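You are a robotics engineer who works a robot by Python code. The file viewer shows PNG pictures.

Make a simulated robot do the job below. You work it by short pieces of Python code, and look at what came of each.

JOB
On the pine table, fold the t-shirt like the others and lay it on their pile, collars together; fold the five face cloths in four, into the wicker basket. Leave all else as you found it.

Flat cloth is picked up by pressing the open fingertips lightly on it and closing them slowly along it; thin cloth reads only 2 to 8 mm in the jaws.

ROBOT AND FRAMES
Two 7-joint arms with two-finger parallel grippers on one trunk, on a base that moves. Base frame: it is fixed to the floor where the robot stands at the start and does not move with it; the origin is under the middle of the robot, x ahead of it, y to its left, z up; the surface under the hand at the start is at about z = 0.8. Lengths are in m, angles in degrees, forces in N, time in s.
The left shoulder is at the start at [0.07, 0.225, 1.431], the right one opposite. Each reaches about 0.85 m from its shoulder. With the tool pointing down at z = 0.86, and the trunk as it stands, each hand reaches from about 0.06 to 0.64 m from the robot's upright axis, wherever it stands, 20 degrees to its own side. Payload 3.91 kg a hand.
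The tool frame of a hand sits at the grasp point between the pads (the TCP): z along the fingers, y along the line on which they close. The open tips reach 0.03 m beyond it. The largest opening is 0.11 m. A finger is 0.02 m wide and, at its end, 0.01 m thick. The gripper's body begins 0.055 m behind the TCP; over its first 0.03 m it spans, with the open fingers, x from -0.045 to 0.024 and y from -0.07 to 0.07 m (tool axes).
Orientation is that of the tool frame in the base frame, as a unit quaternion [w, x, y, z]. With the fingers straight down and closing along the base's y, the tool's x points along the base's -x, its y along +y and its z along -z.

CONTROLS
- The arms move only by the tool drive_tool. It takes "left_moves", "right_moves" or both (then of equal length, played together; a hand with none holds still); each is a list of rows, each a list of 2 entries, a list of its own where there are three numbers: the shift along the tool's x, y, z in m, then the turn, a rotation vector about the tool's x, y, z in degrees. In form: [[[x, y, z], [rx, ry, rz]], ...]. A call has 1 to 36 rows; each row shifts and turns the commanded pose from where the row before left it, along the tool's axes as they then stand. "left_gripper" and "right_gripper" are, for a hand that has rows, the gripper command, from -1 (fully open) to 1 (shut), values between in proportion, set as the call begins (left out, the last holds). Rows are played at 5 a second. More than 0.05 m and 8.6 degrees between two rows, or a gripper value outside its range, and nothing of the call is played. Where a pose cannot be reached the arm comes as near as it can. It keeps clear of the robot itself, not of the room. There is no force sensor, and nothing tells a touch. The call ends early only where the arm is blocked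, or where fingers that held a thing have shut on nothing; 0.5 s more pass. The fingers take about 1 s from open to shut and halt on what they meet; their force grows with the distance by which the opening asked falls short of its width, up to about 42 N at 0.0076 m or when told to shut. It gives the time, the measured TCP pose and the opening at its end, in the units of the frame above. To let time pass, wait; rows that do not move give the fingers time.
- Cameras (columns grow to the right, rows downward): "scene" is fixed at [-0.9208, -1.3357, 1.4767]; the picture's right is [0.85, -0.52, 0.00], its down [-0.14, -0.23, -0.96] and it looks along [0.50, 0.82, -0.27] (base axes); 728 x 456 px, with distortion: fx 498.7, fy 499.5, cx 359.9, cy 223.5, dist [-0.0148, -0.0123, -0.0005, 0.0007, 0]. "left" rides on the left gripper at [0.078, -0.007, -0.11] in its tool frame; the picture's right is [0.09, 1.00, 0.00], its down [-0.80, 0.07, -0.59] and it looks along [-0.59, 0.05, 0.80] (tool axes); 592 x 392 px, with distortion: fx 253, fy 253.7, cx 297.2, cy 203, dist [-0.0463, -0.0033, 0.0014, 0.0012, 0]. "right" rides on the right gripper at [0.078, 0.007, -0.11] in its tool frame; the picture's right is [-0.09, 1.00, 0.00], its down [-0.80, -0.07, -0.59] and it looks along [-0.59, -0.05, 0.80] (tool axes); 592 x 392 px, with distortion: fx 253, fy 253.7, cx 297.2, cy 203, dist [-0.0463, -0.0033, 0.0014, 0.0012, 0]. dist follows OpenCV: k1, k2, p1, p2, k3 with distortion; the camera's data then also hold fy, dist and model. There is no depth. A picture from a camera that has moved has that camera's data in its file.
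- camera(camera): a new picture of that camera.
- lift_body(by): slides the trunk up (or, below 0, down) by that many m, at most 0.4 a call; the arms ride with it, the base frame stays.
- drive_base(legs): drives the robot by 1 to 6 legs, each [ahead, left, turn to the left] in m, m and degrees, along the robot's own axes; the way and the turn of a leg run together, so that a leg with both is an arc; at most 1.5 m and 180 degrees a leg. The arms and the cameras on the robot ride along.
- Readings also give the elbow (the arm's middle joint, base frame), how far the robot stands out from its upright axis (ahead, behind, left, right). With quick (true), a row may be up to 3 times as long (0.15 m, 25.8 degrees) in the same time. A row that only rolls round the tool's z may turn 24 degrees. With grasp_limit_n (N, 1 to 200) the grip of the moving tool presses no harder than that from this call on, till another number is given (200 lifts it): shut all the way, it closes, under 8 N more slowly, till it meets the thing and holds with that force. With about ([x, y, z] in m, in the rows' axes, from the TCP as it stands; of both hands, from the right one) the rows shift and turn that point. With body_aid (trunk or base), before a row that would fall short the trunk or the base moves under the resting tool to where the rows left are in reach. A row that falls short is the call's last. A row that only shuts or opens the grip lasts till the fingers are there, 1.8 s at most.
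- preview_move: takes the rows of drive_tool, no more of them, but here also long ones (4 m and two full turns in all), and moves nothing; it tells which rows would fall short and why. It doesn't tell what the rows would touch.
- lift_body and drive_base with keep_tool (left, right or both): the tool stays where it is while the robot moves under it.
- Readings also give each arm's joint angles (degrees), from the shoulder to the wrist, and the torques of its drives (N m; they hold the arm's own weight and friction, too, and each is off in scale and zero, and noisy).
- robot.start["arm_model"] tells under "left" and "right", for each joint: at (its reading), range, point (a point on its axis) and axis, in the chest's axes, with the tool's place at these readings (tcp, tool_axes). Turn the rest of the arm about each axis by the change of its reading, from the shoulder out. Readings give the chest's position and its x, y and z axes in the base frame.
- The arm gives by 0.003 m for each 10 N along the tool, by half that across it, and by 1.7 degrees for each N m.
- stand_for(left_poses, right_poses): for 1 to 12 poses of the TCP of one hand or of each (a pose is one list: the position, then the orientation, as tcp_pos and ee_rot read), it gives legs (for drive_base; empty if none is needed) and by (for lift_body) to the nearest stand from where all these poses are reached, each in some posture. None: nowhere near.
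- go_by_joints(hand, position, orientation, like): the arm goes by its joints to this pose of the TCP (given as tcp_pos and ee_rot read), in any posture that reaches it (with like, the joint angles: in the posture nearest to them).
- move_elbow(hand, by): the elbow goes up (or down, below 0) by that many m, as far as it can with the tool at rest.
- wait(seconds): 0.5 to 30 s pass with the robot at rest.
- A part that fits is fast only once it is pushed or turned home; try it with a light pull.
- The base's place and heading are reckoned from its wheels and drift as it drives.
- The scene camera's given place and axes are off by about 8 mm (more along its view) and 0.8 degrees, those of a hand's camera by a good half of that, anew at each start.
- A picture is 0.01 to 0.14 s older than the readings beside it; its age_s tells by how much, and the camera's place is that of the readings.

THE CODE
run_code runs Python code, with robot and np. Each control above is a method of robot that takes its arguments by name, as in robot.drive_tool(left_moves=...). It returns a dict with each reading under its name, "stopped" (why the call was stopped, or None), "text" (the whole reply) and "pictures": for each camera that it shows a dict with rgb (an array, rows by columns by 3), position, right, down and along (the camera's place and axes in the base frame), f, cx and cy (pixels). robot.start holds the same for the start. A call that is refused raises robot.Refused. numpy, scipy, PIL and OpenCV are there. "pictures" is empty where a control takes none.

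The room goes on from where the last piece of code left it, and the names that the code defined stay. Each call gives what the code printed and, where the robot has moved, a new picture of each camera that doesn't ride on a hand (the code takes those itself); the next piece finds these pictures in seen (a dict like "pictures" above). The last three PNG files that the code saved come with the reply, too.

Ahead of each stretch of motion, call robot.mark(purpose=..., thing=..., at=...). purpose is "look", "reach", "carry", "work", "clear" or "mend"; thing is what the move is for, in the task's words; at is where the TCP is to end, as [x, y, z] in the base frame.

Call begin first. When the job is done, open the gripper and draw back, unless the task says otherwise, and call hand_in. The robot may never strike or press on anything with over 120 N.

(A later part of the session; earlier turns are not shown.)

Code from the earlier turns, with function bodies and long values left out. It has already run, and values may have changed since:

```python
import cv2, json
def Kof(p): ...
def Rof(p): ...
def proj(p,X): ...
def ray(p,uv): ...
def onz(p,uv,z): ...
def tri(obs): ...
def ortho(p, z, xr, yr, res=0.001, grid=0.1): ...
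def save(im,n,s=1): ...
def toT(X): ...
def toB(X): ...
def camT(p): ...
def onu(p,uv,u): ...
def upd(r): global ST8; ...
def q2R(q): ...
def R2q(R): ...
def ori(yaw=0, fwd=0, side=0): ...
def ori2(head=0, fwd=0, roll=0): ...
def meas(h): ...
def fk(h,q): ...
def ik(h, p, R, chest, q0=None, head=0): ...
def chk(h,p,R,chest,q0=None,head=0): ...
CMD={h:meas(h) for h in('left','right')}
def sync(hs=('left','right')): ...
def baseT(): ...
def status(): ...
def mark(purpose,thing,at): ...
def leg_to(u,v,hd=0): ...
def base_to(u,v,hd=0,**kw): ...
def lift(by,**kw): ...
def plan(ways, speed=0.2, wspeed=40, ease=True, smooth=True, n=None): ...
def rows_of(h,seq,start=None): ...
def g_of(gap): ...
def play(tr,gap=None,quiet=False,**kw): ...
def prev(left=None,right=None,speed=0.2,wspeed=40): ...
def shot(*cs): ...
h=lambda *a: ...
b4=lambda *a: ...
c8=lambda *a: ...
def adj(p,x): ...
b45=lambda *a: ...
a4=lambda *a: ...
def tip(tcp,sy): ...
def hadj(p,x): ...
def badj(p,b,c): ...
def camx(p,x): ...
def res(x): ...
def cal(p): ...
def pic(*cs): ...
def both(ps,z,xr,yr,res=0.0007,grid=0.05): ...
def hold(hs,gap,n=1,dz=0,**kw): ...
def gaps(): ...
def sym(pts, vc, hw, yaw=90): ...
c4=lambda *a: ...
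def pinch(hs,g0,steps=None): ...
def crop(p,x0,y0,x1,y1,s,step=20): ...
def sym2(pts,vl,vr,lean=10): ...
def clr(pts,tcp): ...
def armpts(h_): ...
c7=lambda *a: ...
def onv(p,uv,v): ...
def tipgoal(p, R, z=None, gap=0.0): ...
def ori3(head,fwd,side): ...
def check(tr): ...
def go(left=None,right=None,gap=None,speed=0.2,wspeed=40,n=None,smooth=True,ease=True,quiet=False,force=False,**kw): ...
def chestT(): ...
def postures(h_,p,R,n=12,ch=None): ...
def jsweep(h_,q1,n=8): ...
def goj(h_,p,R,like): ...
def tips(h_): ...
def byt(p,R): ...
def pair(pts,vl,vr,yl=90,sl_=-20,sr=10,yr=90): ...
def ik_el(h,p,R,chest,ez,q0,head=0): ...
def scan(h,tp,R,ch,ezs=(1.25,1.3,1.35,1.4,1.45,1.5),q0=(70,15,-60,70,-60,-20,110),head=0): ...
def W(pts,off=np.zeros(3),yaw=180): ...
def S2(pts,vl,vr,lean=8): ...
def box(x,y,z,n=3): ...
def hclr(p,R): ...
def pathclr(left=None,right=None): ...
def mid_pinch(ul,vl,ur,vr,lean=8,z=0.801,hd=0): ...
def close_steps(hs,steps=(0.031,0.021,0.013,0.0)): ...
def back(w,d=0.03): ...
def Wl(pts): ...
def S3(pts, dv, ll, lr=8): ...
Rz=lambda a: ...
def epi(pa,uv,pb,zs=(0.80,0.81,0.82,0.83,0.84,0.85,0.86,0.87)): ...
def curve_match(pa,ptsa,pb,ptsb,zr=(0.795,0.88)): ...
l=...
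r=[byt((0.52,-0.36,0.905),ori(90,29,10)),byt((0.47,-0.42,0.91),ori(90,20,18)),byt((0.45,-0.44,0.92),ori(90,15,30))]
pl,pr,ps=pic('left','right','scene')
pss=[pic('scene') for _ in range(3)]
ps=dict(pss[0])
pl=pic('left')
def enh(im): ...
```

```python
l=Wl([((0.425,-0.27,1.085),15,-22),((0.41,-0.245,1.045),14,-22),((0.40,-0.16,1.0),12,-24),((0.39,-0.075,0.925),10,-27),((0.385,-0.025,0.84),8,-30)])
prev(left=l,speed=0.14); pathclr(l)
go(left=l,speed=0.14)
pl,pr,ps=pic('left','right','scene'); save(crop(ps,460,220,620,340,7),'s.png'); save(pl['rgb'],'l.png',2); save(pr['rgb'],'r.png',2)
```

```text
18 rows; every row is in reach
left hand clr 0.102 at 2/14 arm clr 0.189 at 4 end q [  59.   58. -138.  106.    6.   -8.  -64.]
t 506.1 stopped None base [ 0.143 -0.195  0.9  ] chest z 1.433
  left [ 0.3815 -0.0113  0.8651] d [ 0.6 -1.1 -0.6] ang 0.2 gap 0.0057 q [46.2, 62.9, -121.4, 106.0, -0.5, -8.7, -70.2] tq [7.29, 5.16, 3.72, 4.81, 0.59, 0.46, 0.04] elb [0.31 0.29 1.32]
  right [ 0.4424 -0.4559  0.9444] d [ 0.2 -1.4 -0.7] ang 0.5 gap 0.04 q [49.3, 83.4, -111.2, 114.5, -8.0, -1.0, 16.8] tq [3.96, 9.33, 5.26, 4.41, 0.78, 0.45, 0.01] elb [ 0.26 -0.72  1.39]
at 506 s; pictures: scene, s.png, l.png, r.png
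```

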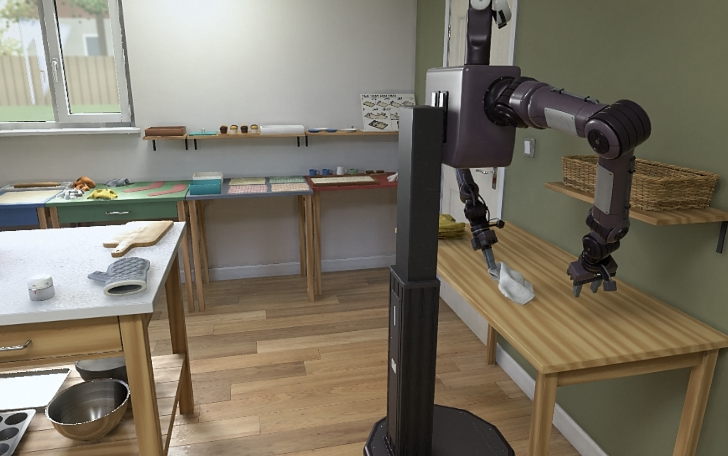

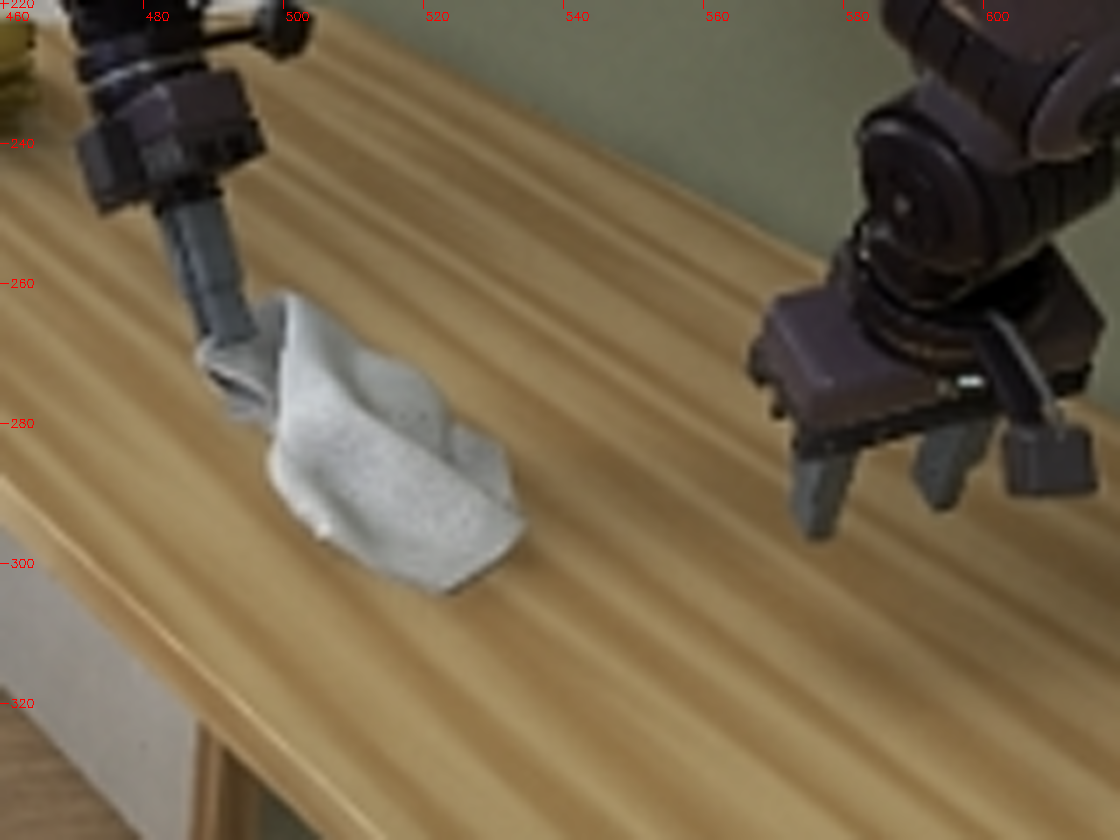

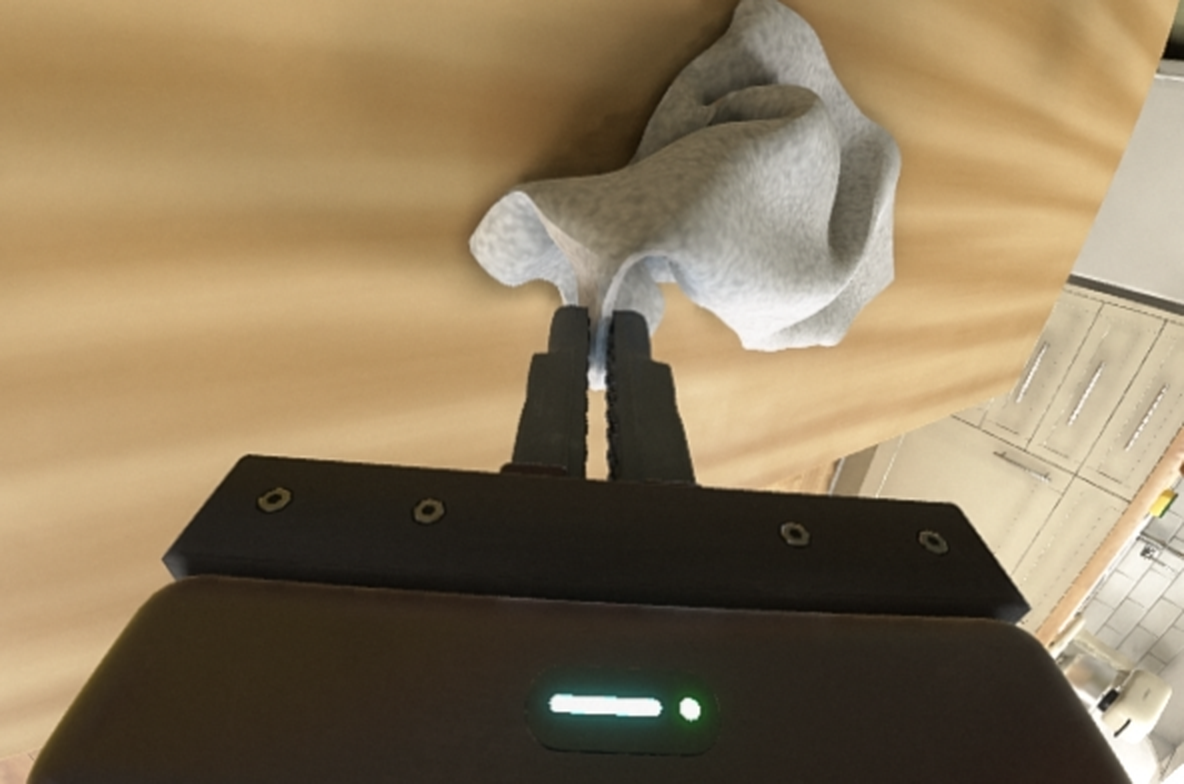

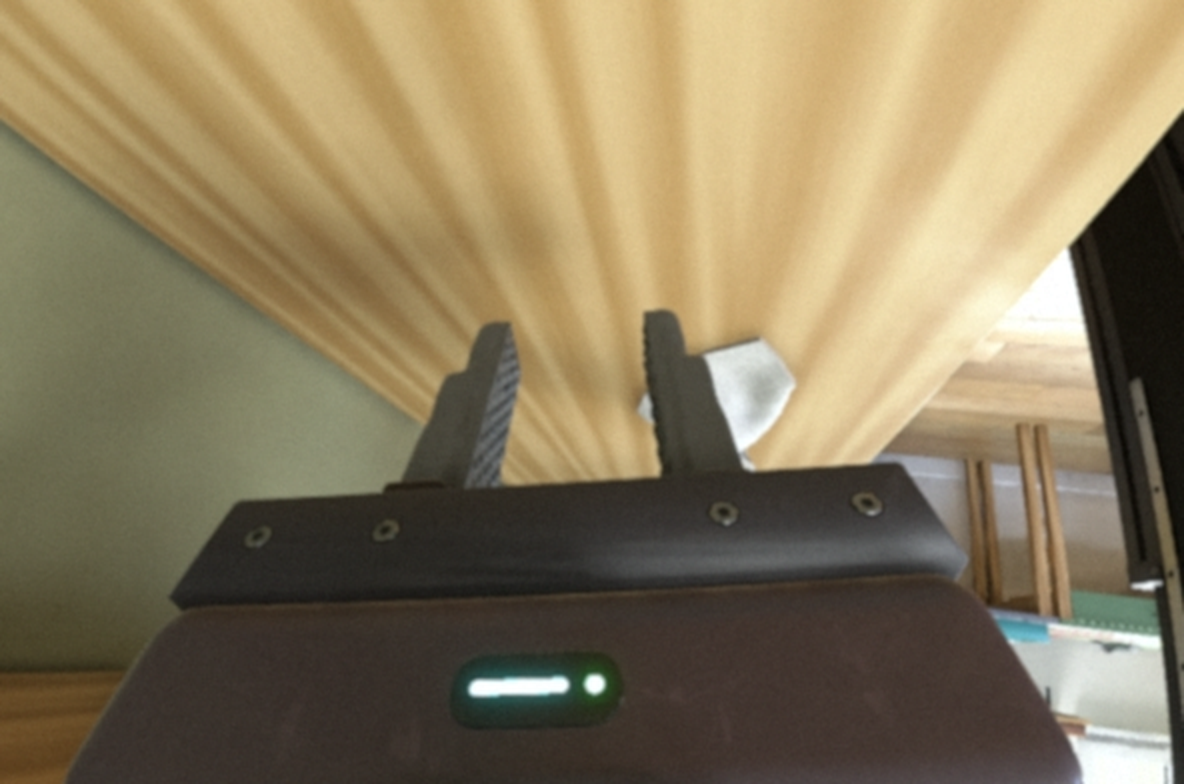

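```python
print(onz(ps,(523,304),0.802),onz(pr,(760/2,339/2),0.802),onz(pr,(796/2,385/2),0.805),onz(ps,(534.5,294.5),0.81))
r=[byt((0.41,-0.33,0.91),ori(130,10,18)),byt((0.375,-0.235,0.885),ori(170,8,6))]
prev(right=r); pathclr(right=r)
mark('reach','white face cloth',(0.37,-0.22,0.835))
go(right=r,speed=0.2)
pl,pr,ps=pic('left','right','scene'); save(pr['rgb'],'r.png',2); save(ortho(pr,0.803,(0.26,0.54),(-0.32,0.0),0.0004,0.05),'o.png')
```

```text
[[ 0.3793 -0.2521  0.802 ]] [[ 0.3827 -0.2512  0.802 ]] [[ 0.349  -0.1871  0.805 ]] [[ 0.4448 -0.21    0.81  ]]
12 rows; every row is in reach
right hand clr 0.111 at 0/12 arm clr 0.187 at 11 end q [  51.   29. -112.  112.  -50.  -52.   -9.]
t 509.6 stopped None base [ 0.143 -0.195  0.9  ] chest z 1.4324
  left [ 0.3813 -0.0105  0.8653] d [ 0.5 -0.4 -0.4] ang 0.2 gap 0.0057 q [46.2, 63.1, -121.4, 106.3, -0.5, -8.8, -70.2] tq [6.81, 5.46, 3.65, 4.99, 0.69, 0.46, 0.0] elb [0.31 0.29 1.32]
  right [ 0.3713 -0.24    0.9142] d [ 0.4 -1.9 -0.3] ang 0.3 gap 0.04 q [50.5, 30.3, -111.4, 113.3, -49.2, -53.4, -11.3] tq [6.92, 0.06, 5.48, 7.04, 0.37, -0.04, -0.01] elb [ 0.42 -0.55  1.26]
at 510 s; pictures: scene, r.png, o.png
```

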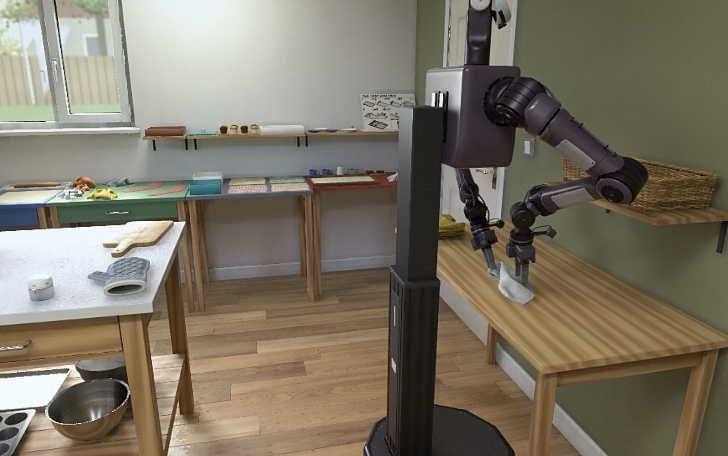

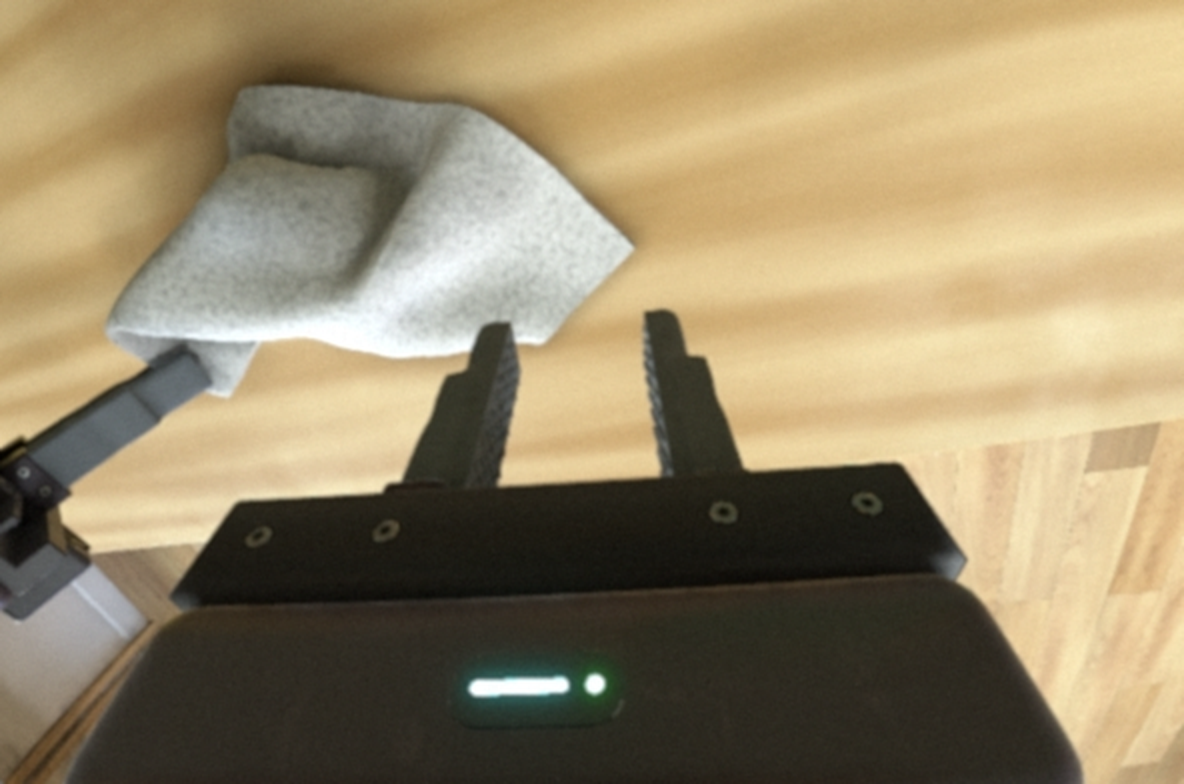

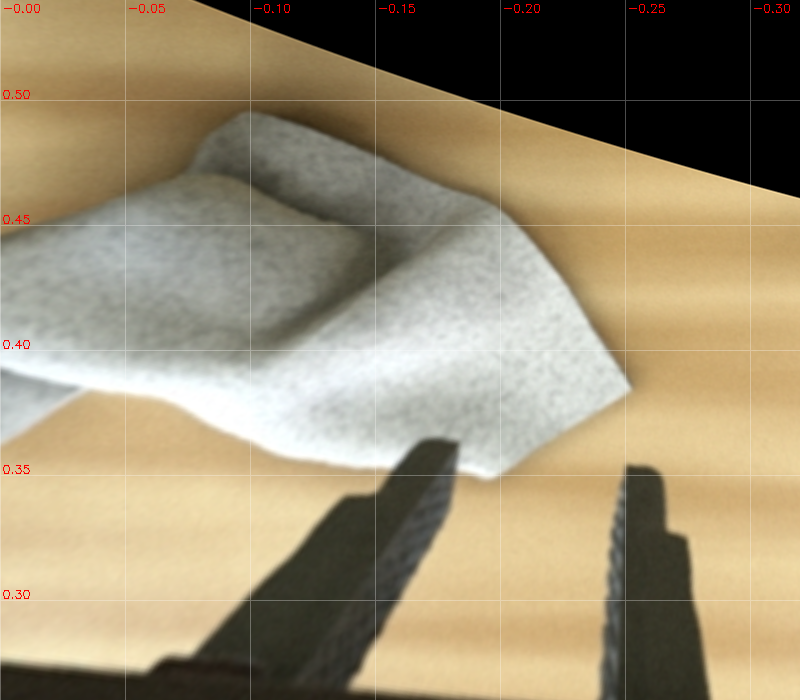

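```python
Rc=Rz(-14)@ori(180,0,4)
c=np.array([0.384,-0.2515])+0.011*np.array([0.24,0.97])
pg=tipgoal(c,Rc,0.7992,0.042)
go(right=[(pg+[0,0,0.025],Rc),(pg,Rc)],speed=0.08)
pr=pic('right'); save(crop(pr,180,60,420,230,4,10),'r0.png')
close_steps(['right'],(0.029,0.016,0.0))
pr=pic('right'); save(crop(pr,180,60,420,230,4,10),'r.png')
```

```text
t 511.2 stopped None base [ 0.143 -0.195  0.9  ] chest z 1.4324
  left [ 0.3813 -0.0105  0.8654] d [ 0.5 -0.4 -0.3] ang 0.2 gap 0.0057 q [46.2, 63.1, -121.4, 106.3, -0.5, -8.8, -70.3] tq [6.34, 5.02, 3.71, 4.63, 0.73, 0.53, 0.03] elb [0.31 0.29 1.32]
  right [ 0.3864 -0.2444  0.8322] d [ 0.2 -1.6  0.9] ang 0.4 gap 0.04 q [46.6, 24.9, -112.5, 93.9, -42.7, -40.4, -17.8] tq [6.28, -0.6, 4.38, 5.37, 0.25, 0.22, -0.03] elb [ 0.42 -0.53  1.24]
t 514.4 stopped None base [ 0.143 -0.195  0.9  ] chest z 1.4323
  left [ 0.3809 -0.0104  0.8654] d [ 0.1 -0.3 -0.3] ang 0.2 gap 0.0057 q [46.3, 63.1, -121.4, 106.3, -0.5, -8.8, -70.2] tq [7.05, 5.22, 3.72, 4.69, 0.64, 0.51, 0.03] elb [0.31 0.29 1.32]
  right [ 0.3864 -0.2432  0.8329] d [ 0.2 -0.3  1.6] ang 0.5 gap 0.0024 q [46.6, 25.0, -112.4, 94.0, -42.5, -40.2, -17.9] tq [6.62, 0.89, 4.31, 3.43, -0.16, -0.14, 0.05] elb [ 0.42 -0.53  1.24]
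at 514 s; pictures: scene, r0.png, r.png
```

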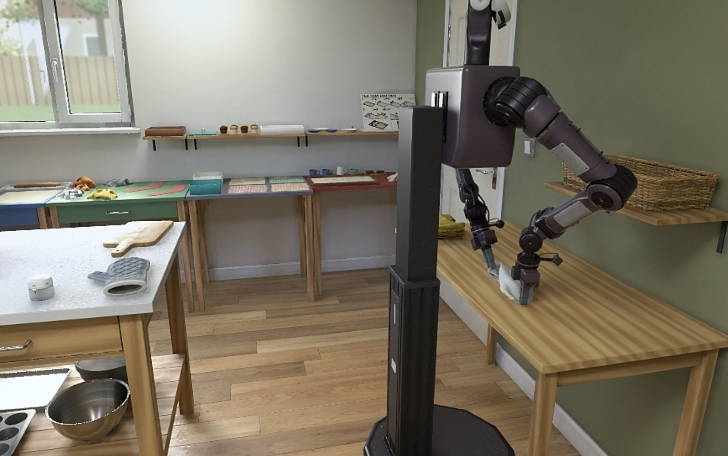

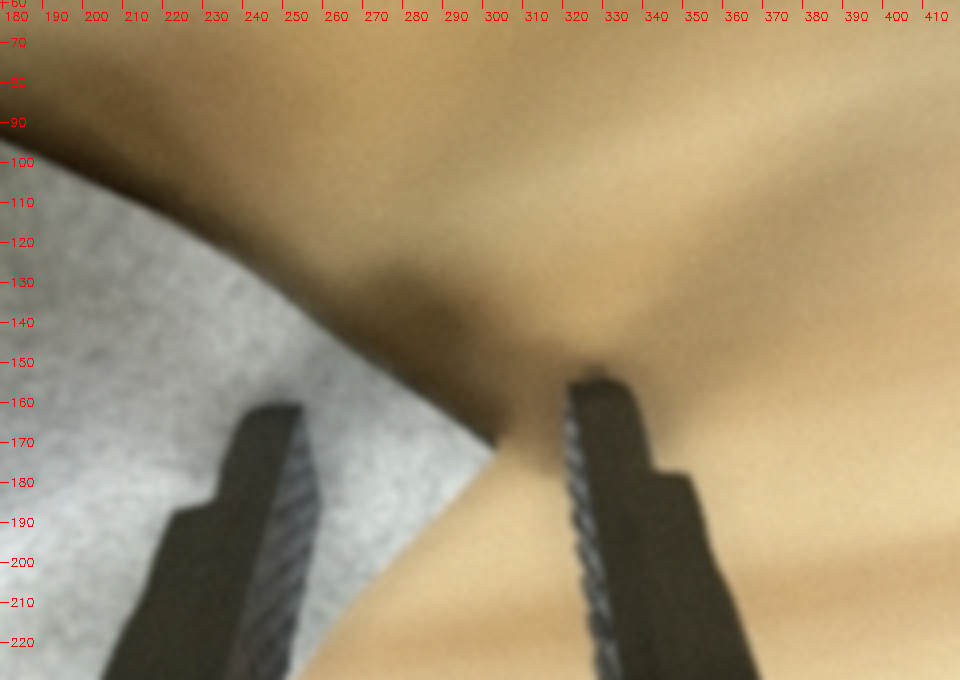

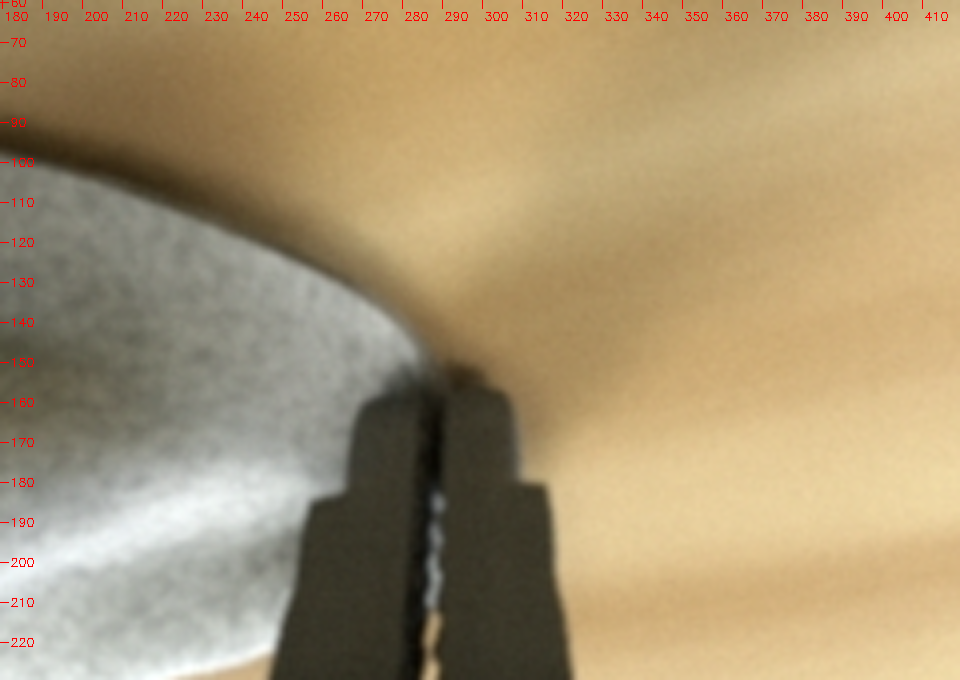

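```python
p,R=CMD['left']
l=[(p-R[:,2]*0.045,R),byt((0.41,0.03,0.93),ori(-135,6,-45)),byt((0.455,-0.02,0.97),ori(-90,0,-65))]
r=[byt((0.39,-0.235,0.85),Rc),byt((0.425,-0.23,1.0),ori(130,5,8)),byt((0.46,-0.24,1.18),ori(90,8,10))]
prev(left=l,right=r,speed=0.14); pathclr(l,r)
```

```text
16 rows; every row is in reach
left hand clr 0.087 at 14/15 arm clr 0.215 at 14 end q [  49.   71. -106.   97.  -13.   44.   24.]
right hand clr 0.081 at 12/15 arm clr 0.151 at 2 end q [ 98.  35. -88. 139. -82.  -1. 106.]
at 514 s; pictures: scene
```

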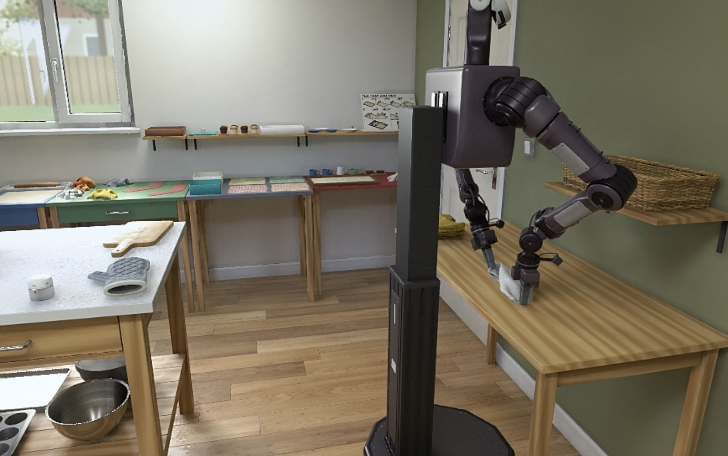

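```python
mark('work','white face cloth',r[-1][0])
hold(['left'],0.045)
go(left=l,right=r,speed=0.14)
upd(robot.wait(seconds=1.5))
pl,pr,ps=pic('left','right','scene'); save(enh(crop(ps,490,160,620,320,7,10)),'s.png'); save(pl['rgb'],'l.png',2); save(pr['rgb'],'r.png',2)
```

```text
t 519.8 stopped None base [ 0.143 -0.195  0.9  ] chest z 1.4321
  left [0.4552 0.0062 0.9825] d [ 0.2 -1.  -0.2] ang 0.6 gap 0.0447 q [50.9, 71.6, -108.2, 98.0, -12.3, 43.6, 23.8] tq [9.15, 6.67, 6.09, 3.36, 0.67, 0.72, -0.02] elb [0.29 0.31 1.36]
  right [ 0.4562 -0.2482  1.2085] d [ 0.3 -3.1 -0.8] ang 0.1 gap 0.0022 q [109.6, 35.2, -98.8, 140.9, -71.8, 1.3, 107.9] tq [8.34, 0.41, 7.4, -2.11, 0.37, -0.24, 0.05] elb [ 0.46 -0.57  1.52]
at 524 s; pictures: scene, s.png, l.png, r.png
```

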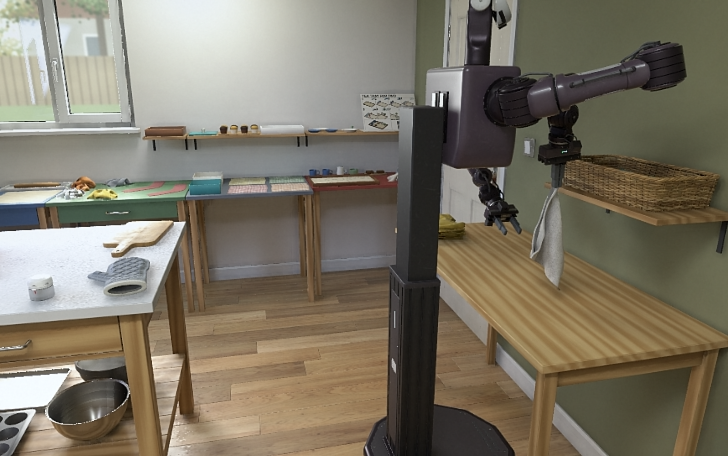

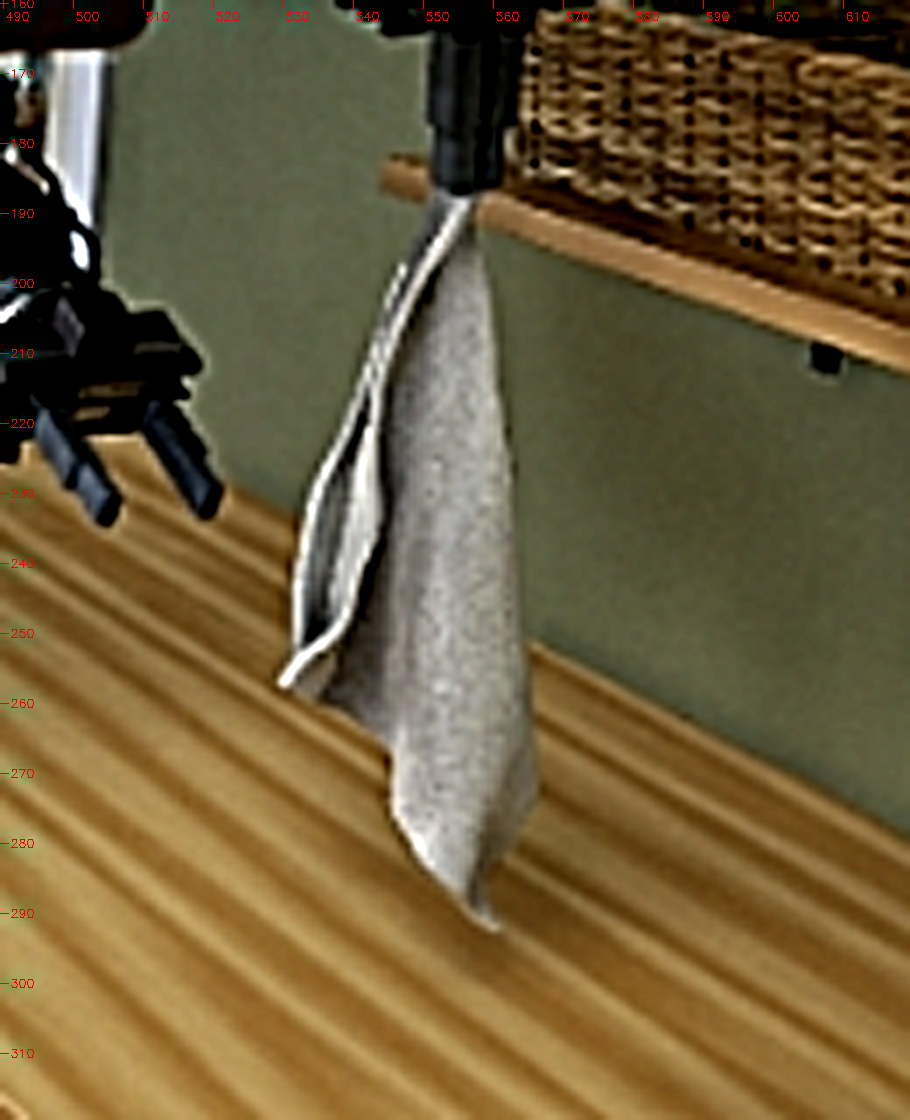

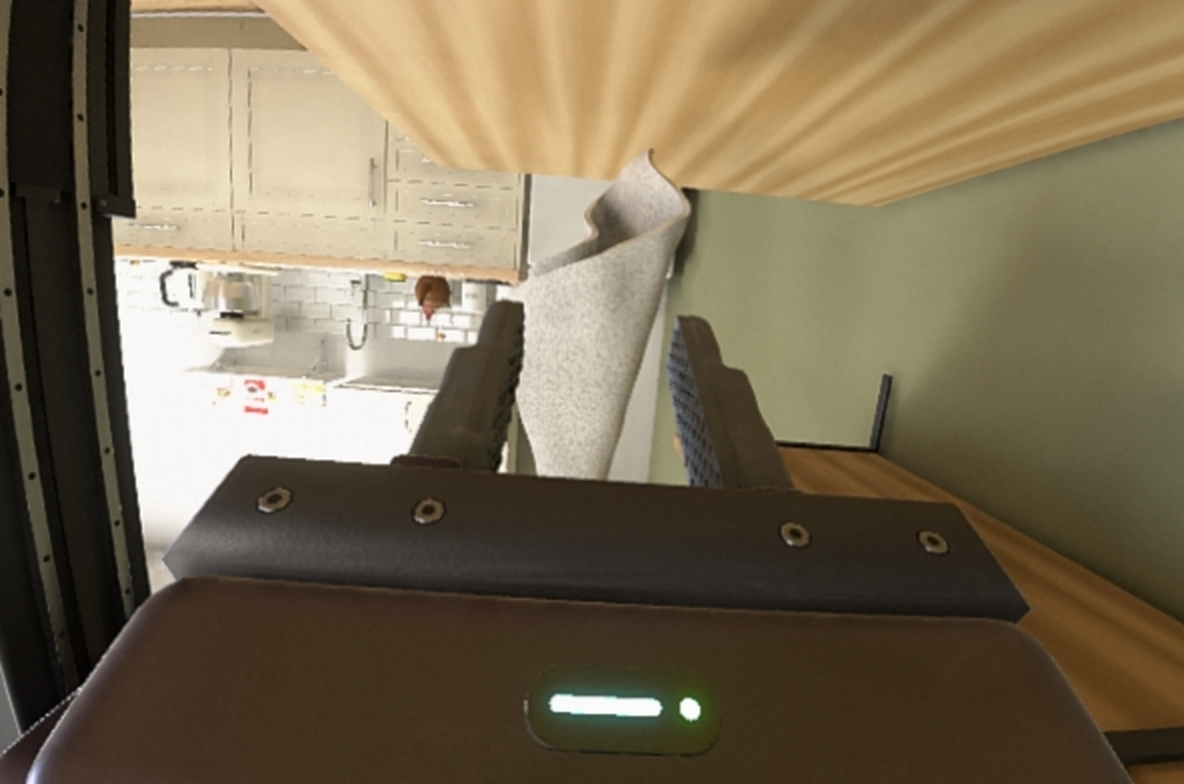

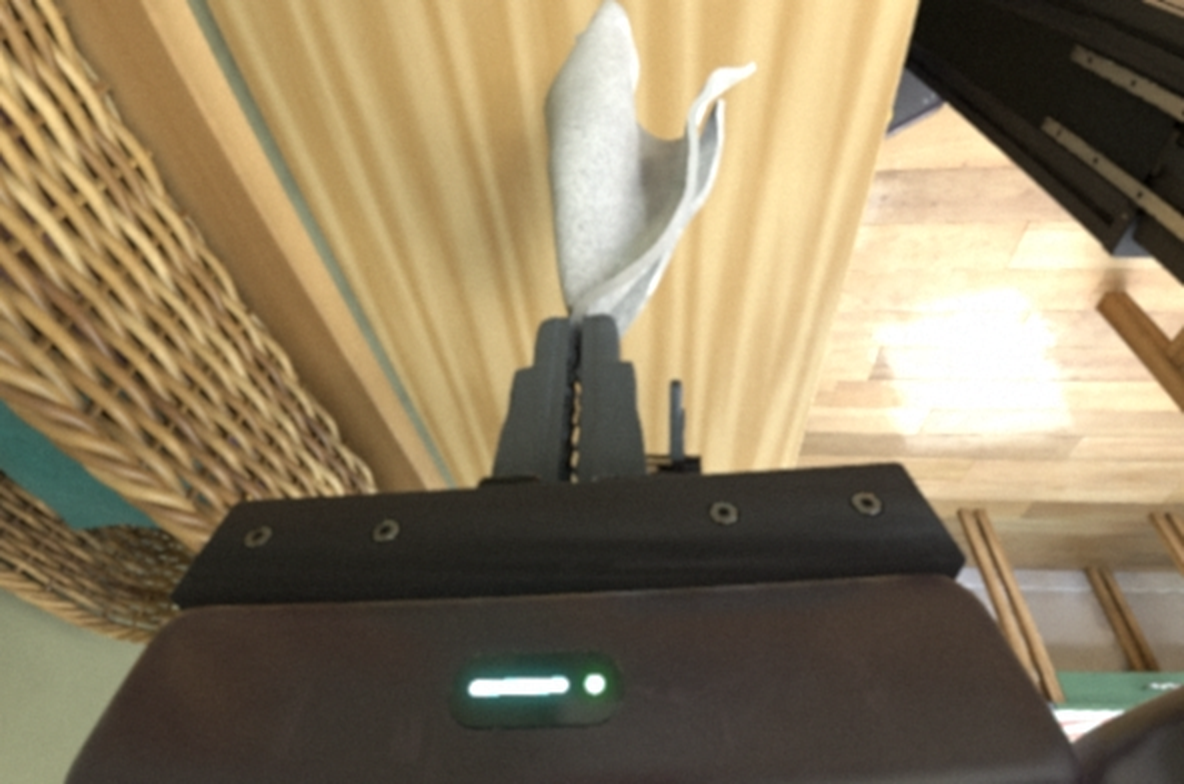

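```python
pl,pr,ps=pic('left','right','scene')
save(np.concatenate([enh(crop(pr,300,10,400,110,9,10)),enh(crop(ps,515,225,565,275,18,10))],1),'c.png'); save(enh(crop(pl,230,60,360,190,8,10)),'l.png')
print('P1',tri([(pr,(755/2,66/2)),(ps,(529.5,257.5))]))
print('P2',tri([(pr,(720/2,100/2)),(ps,(532,252))]))
print('bottom',tri([(pl,(651/2,150/2)),(ps,(561,292.5))]))
```

```text
P1 (array([ 0.3815, -0.2652,  0.9619]), [array([1.7, 1.5]), array([0.8, 0.3])])
P2 (array([ 0.3998, -0.2502,  0.9727]), [array([2.8, 2.3]), array([1.4, 0.5])])
bottom (array([ 0.4939, -0.2774,  0.8405]), [array([0.1, 0.1]), array([-0. ,  0.1])])
at 528 s; pictures: c.png, l.png
```

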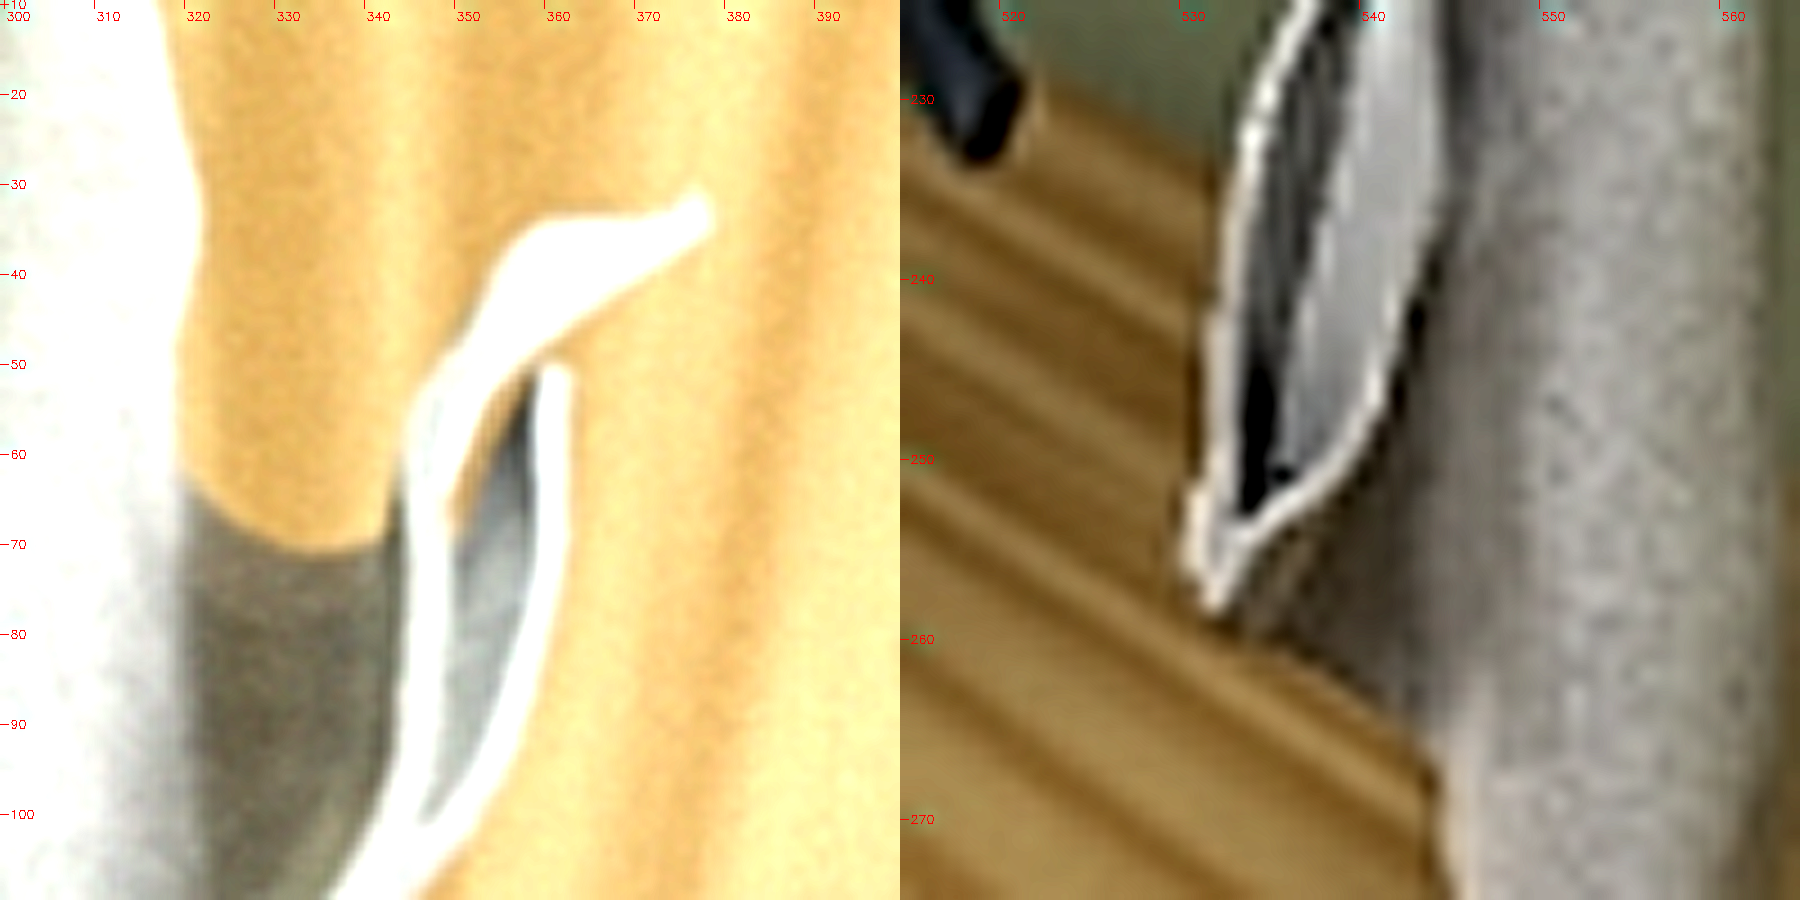

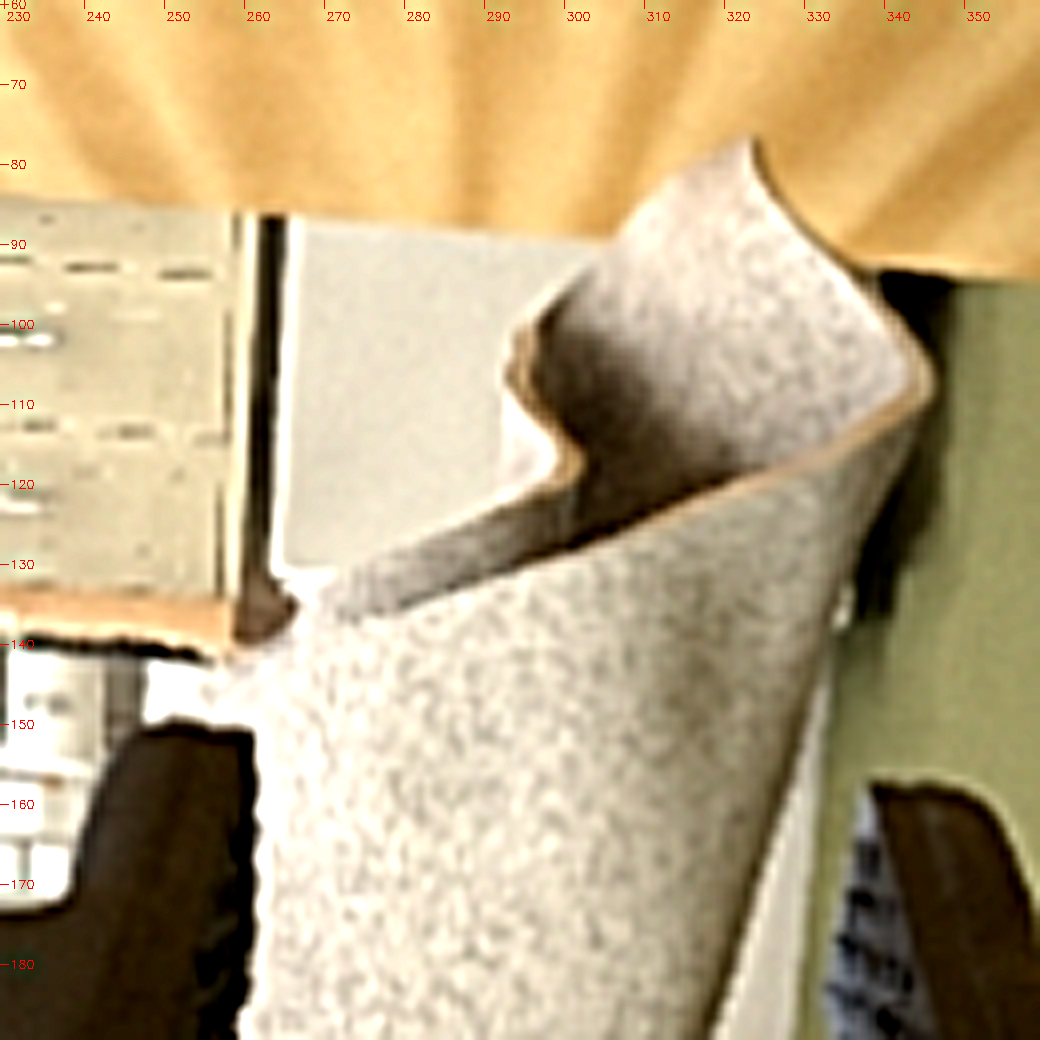

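```python
r=[byt((0.46,-0.24,1.18),ori(y,8,10)) for y in (160,230,305)]
prev(right=r); pathclr(right=r)
go(right=r,wspeed=42)
upd(robot.wait(seconds=2.5))
pl,pr,ps=pic('left','right','scene'); save(crop(ps,490,160,620,320,6,10),'s.png'); save(pl['rgb'],'l.png',2); save(pr['rgb'],'r.png',2)
```

```text
27 rows; every row is in reach
right hand clr 0.071 at 26/28 arm clr 0.241 at 21 end q [ 121.   32. -110.  141.  -61.    4. -105.]
t 535.7 stopped None base [ 0.143 -0.195  0.9  ] chest z 1.4318
  left [0.455  0.0062 0.9827] d [ 0. -1.  0.] ang 0.6 gap 0.0447 q [50.9, 71.7, -108.2, 98.1, -12.3, 43.5, 23.7] tq [8.61, 6.52, 5.95, 3.1, 0.75, 0.82, 0.02] elb [0.29 0.31 1.36]
  right [ 0.4549 -0.2478  1.2093] d [-0.9 -2.7  0. ] ang 0.2 gap 0.0022 q [120.5, 32.8, -108.5, 141.5, -62.4, 4.0, -104.9] tq [8.93, 0.28, 7.51, -2.84, 0.2, -0.12, 0.0] elb [ 0.45 -0.56  1.56]
at 539 s; pictures: scene, s.png, l.png, r.png
```

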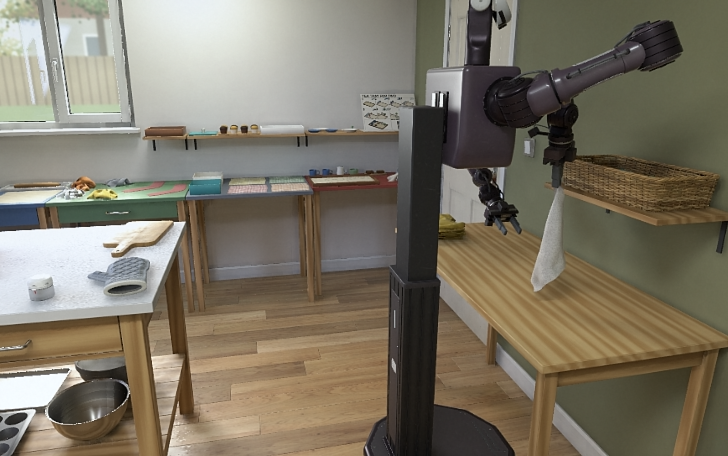

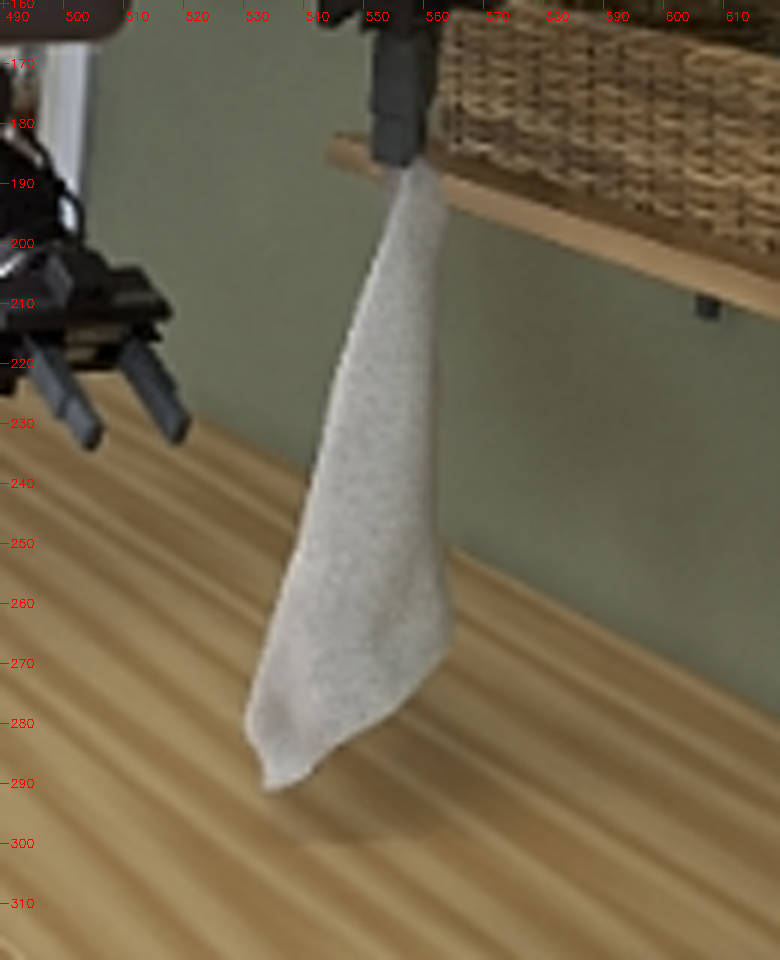

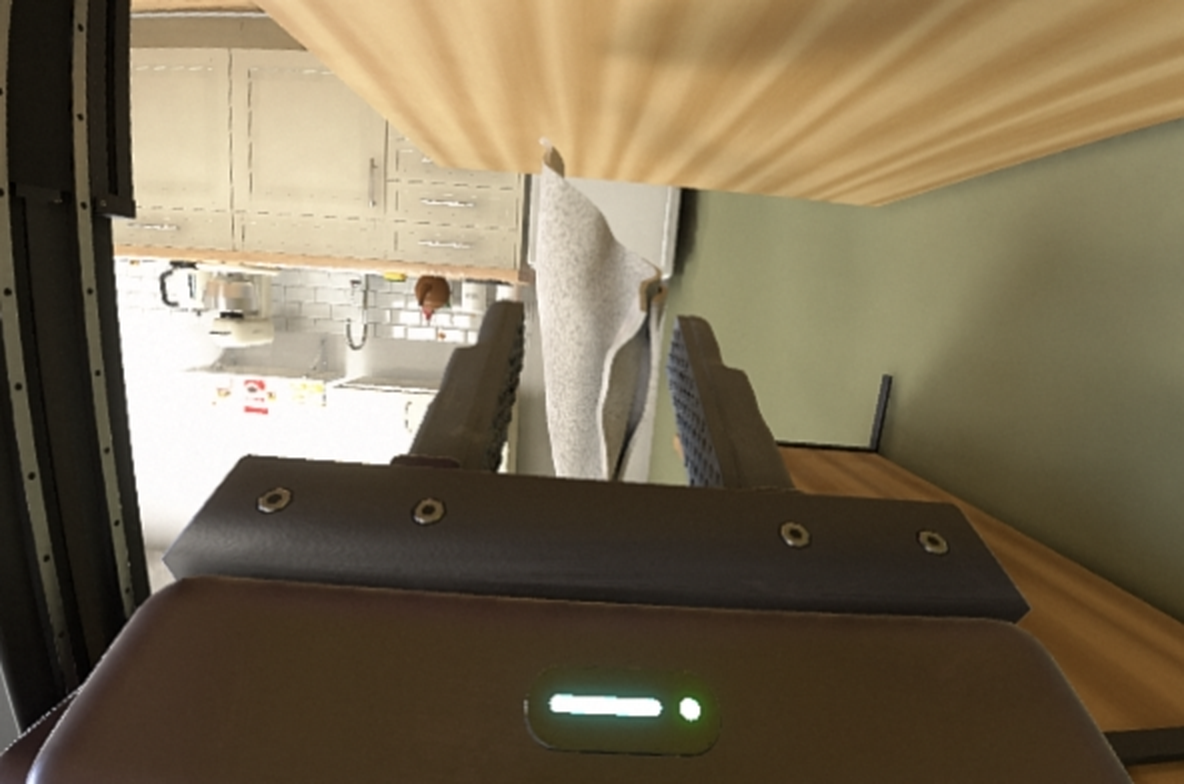

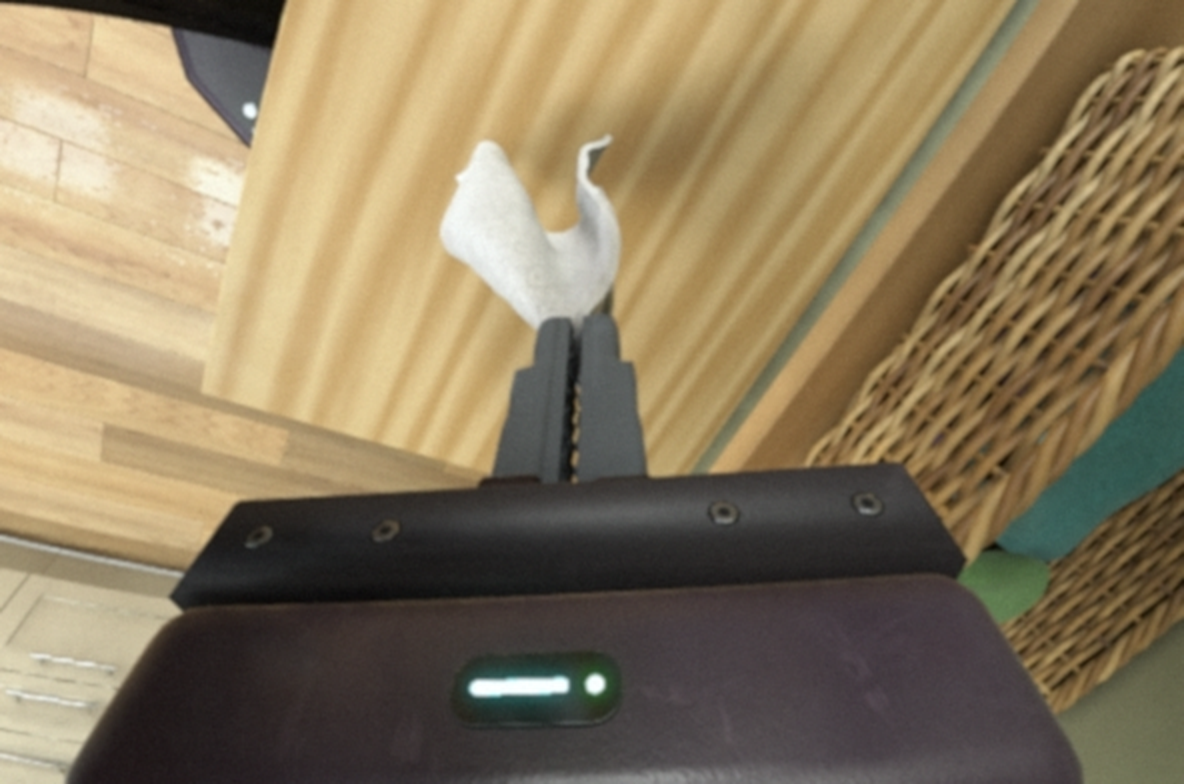

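```python
pl0,pr0=pl,pr
pl,pr=pic('left','right')
save(np.concatenate([crop(pl0,280,110,360,245,7,10),crop(pl,280,110,360,245,7,10)],1),'l.png')
save(np.concatenate([crop(pr0,260,50,330,170,8,10),crop(pr,260,50,330,170,8,10)],1),'r.png')
```

```text
at 539 s; pictures: l.png, r.png
```

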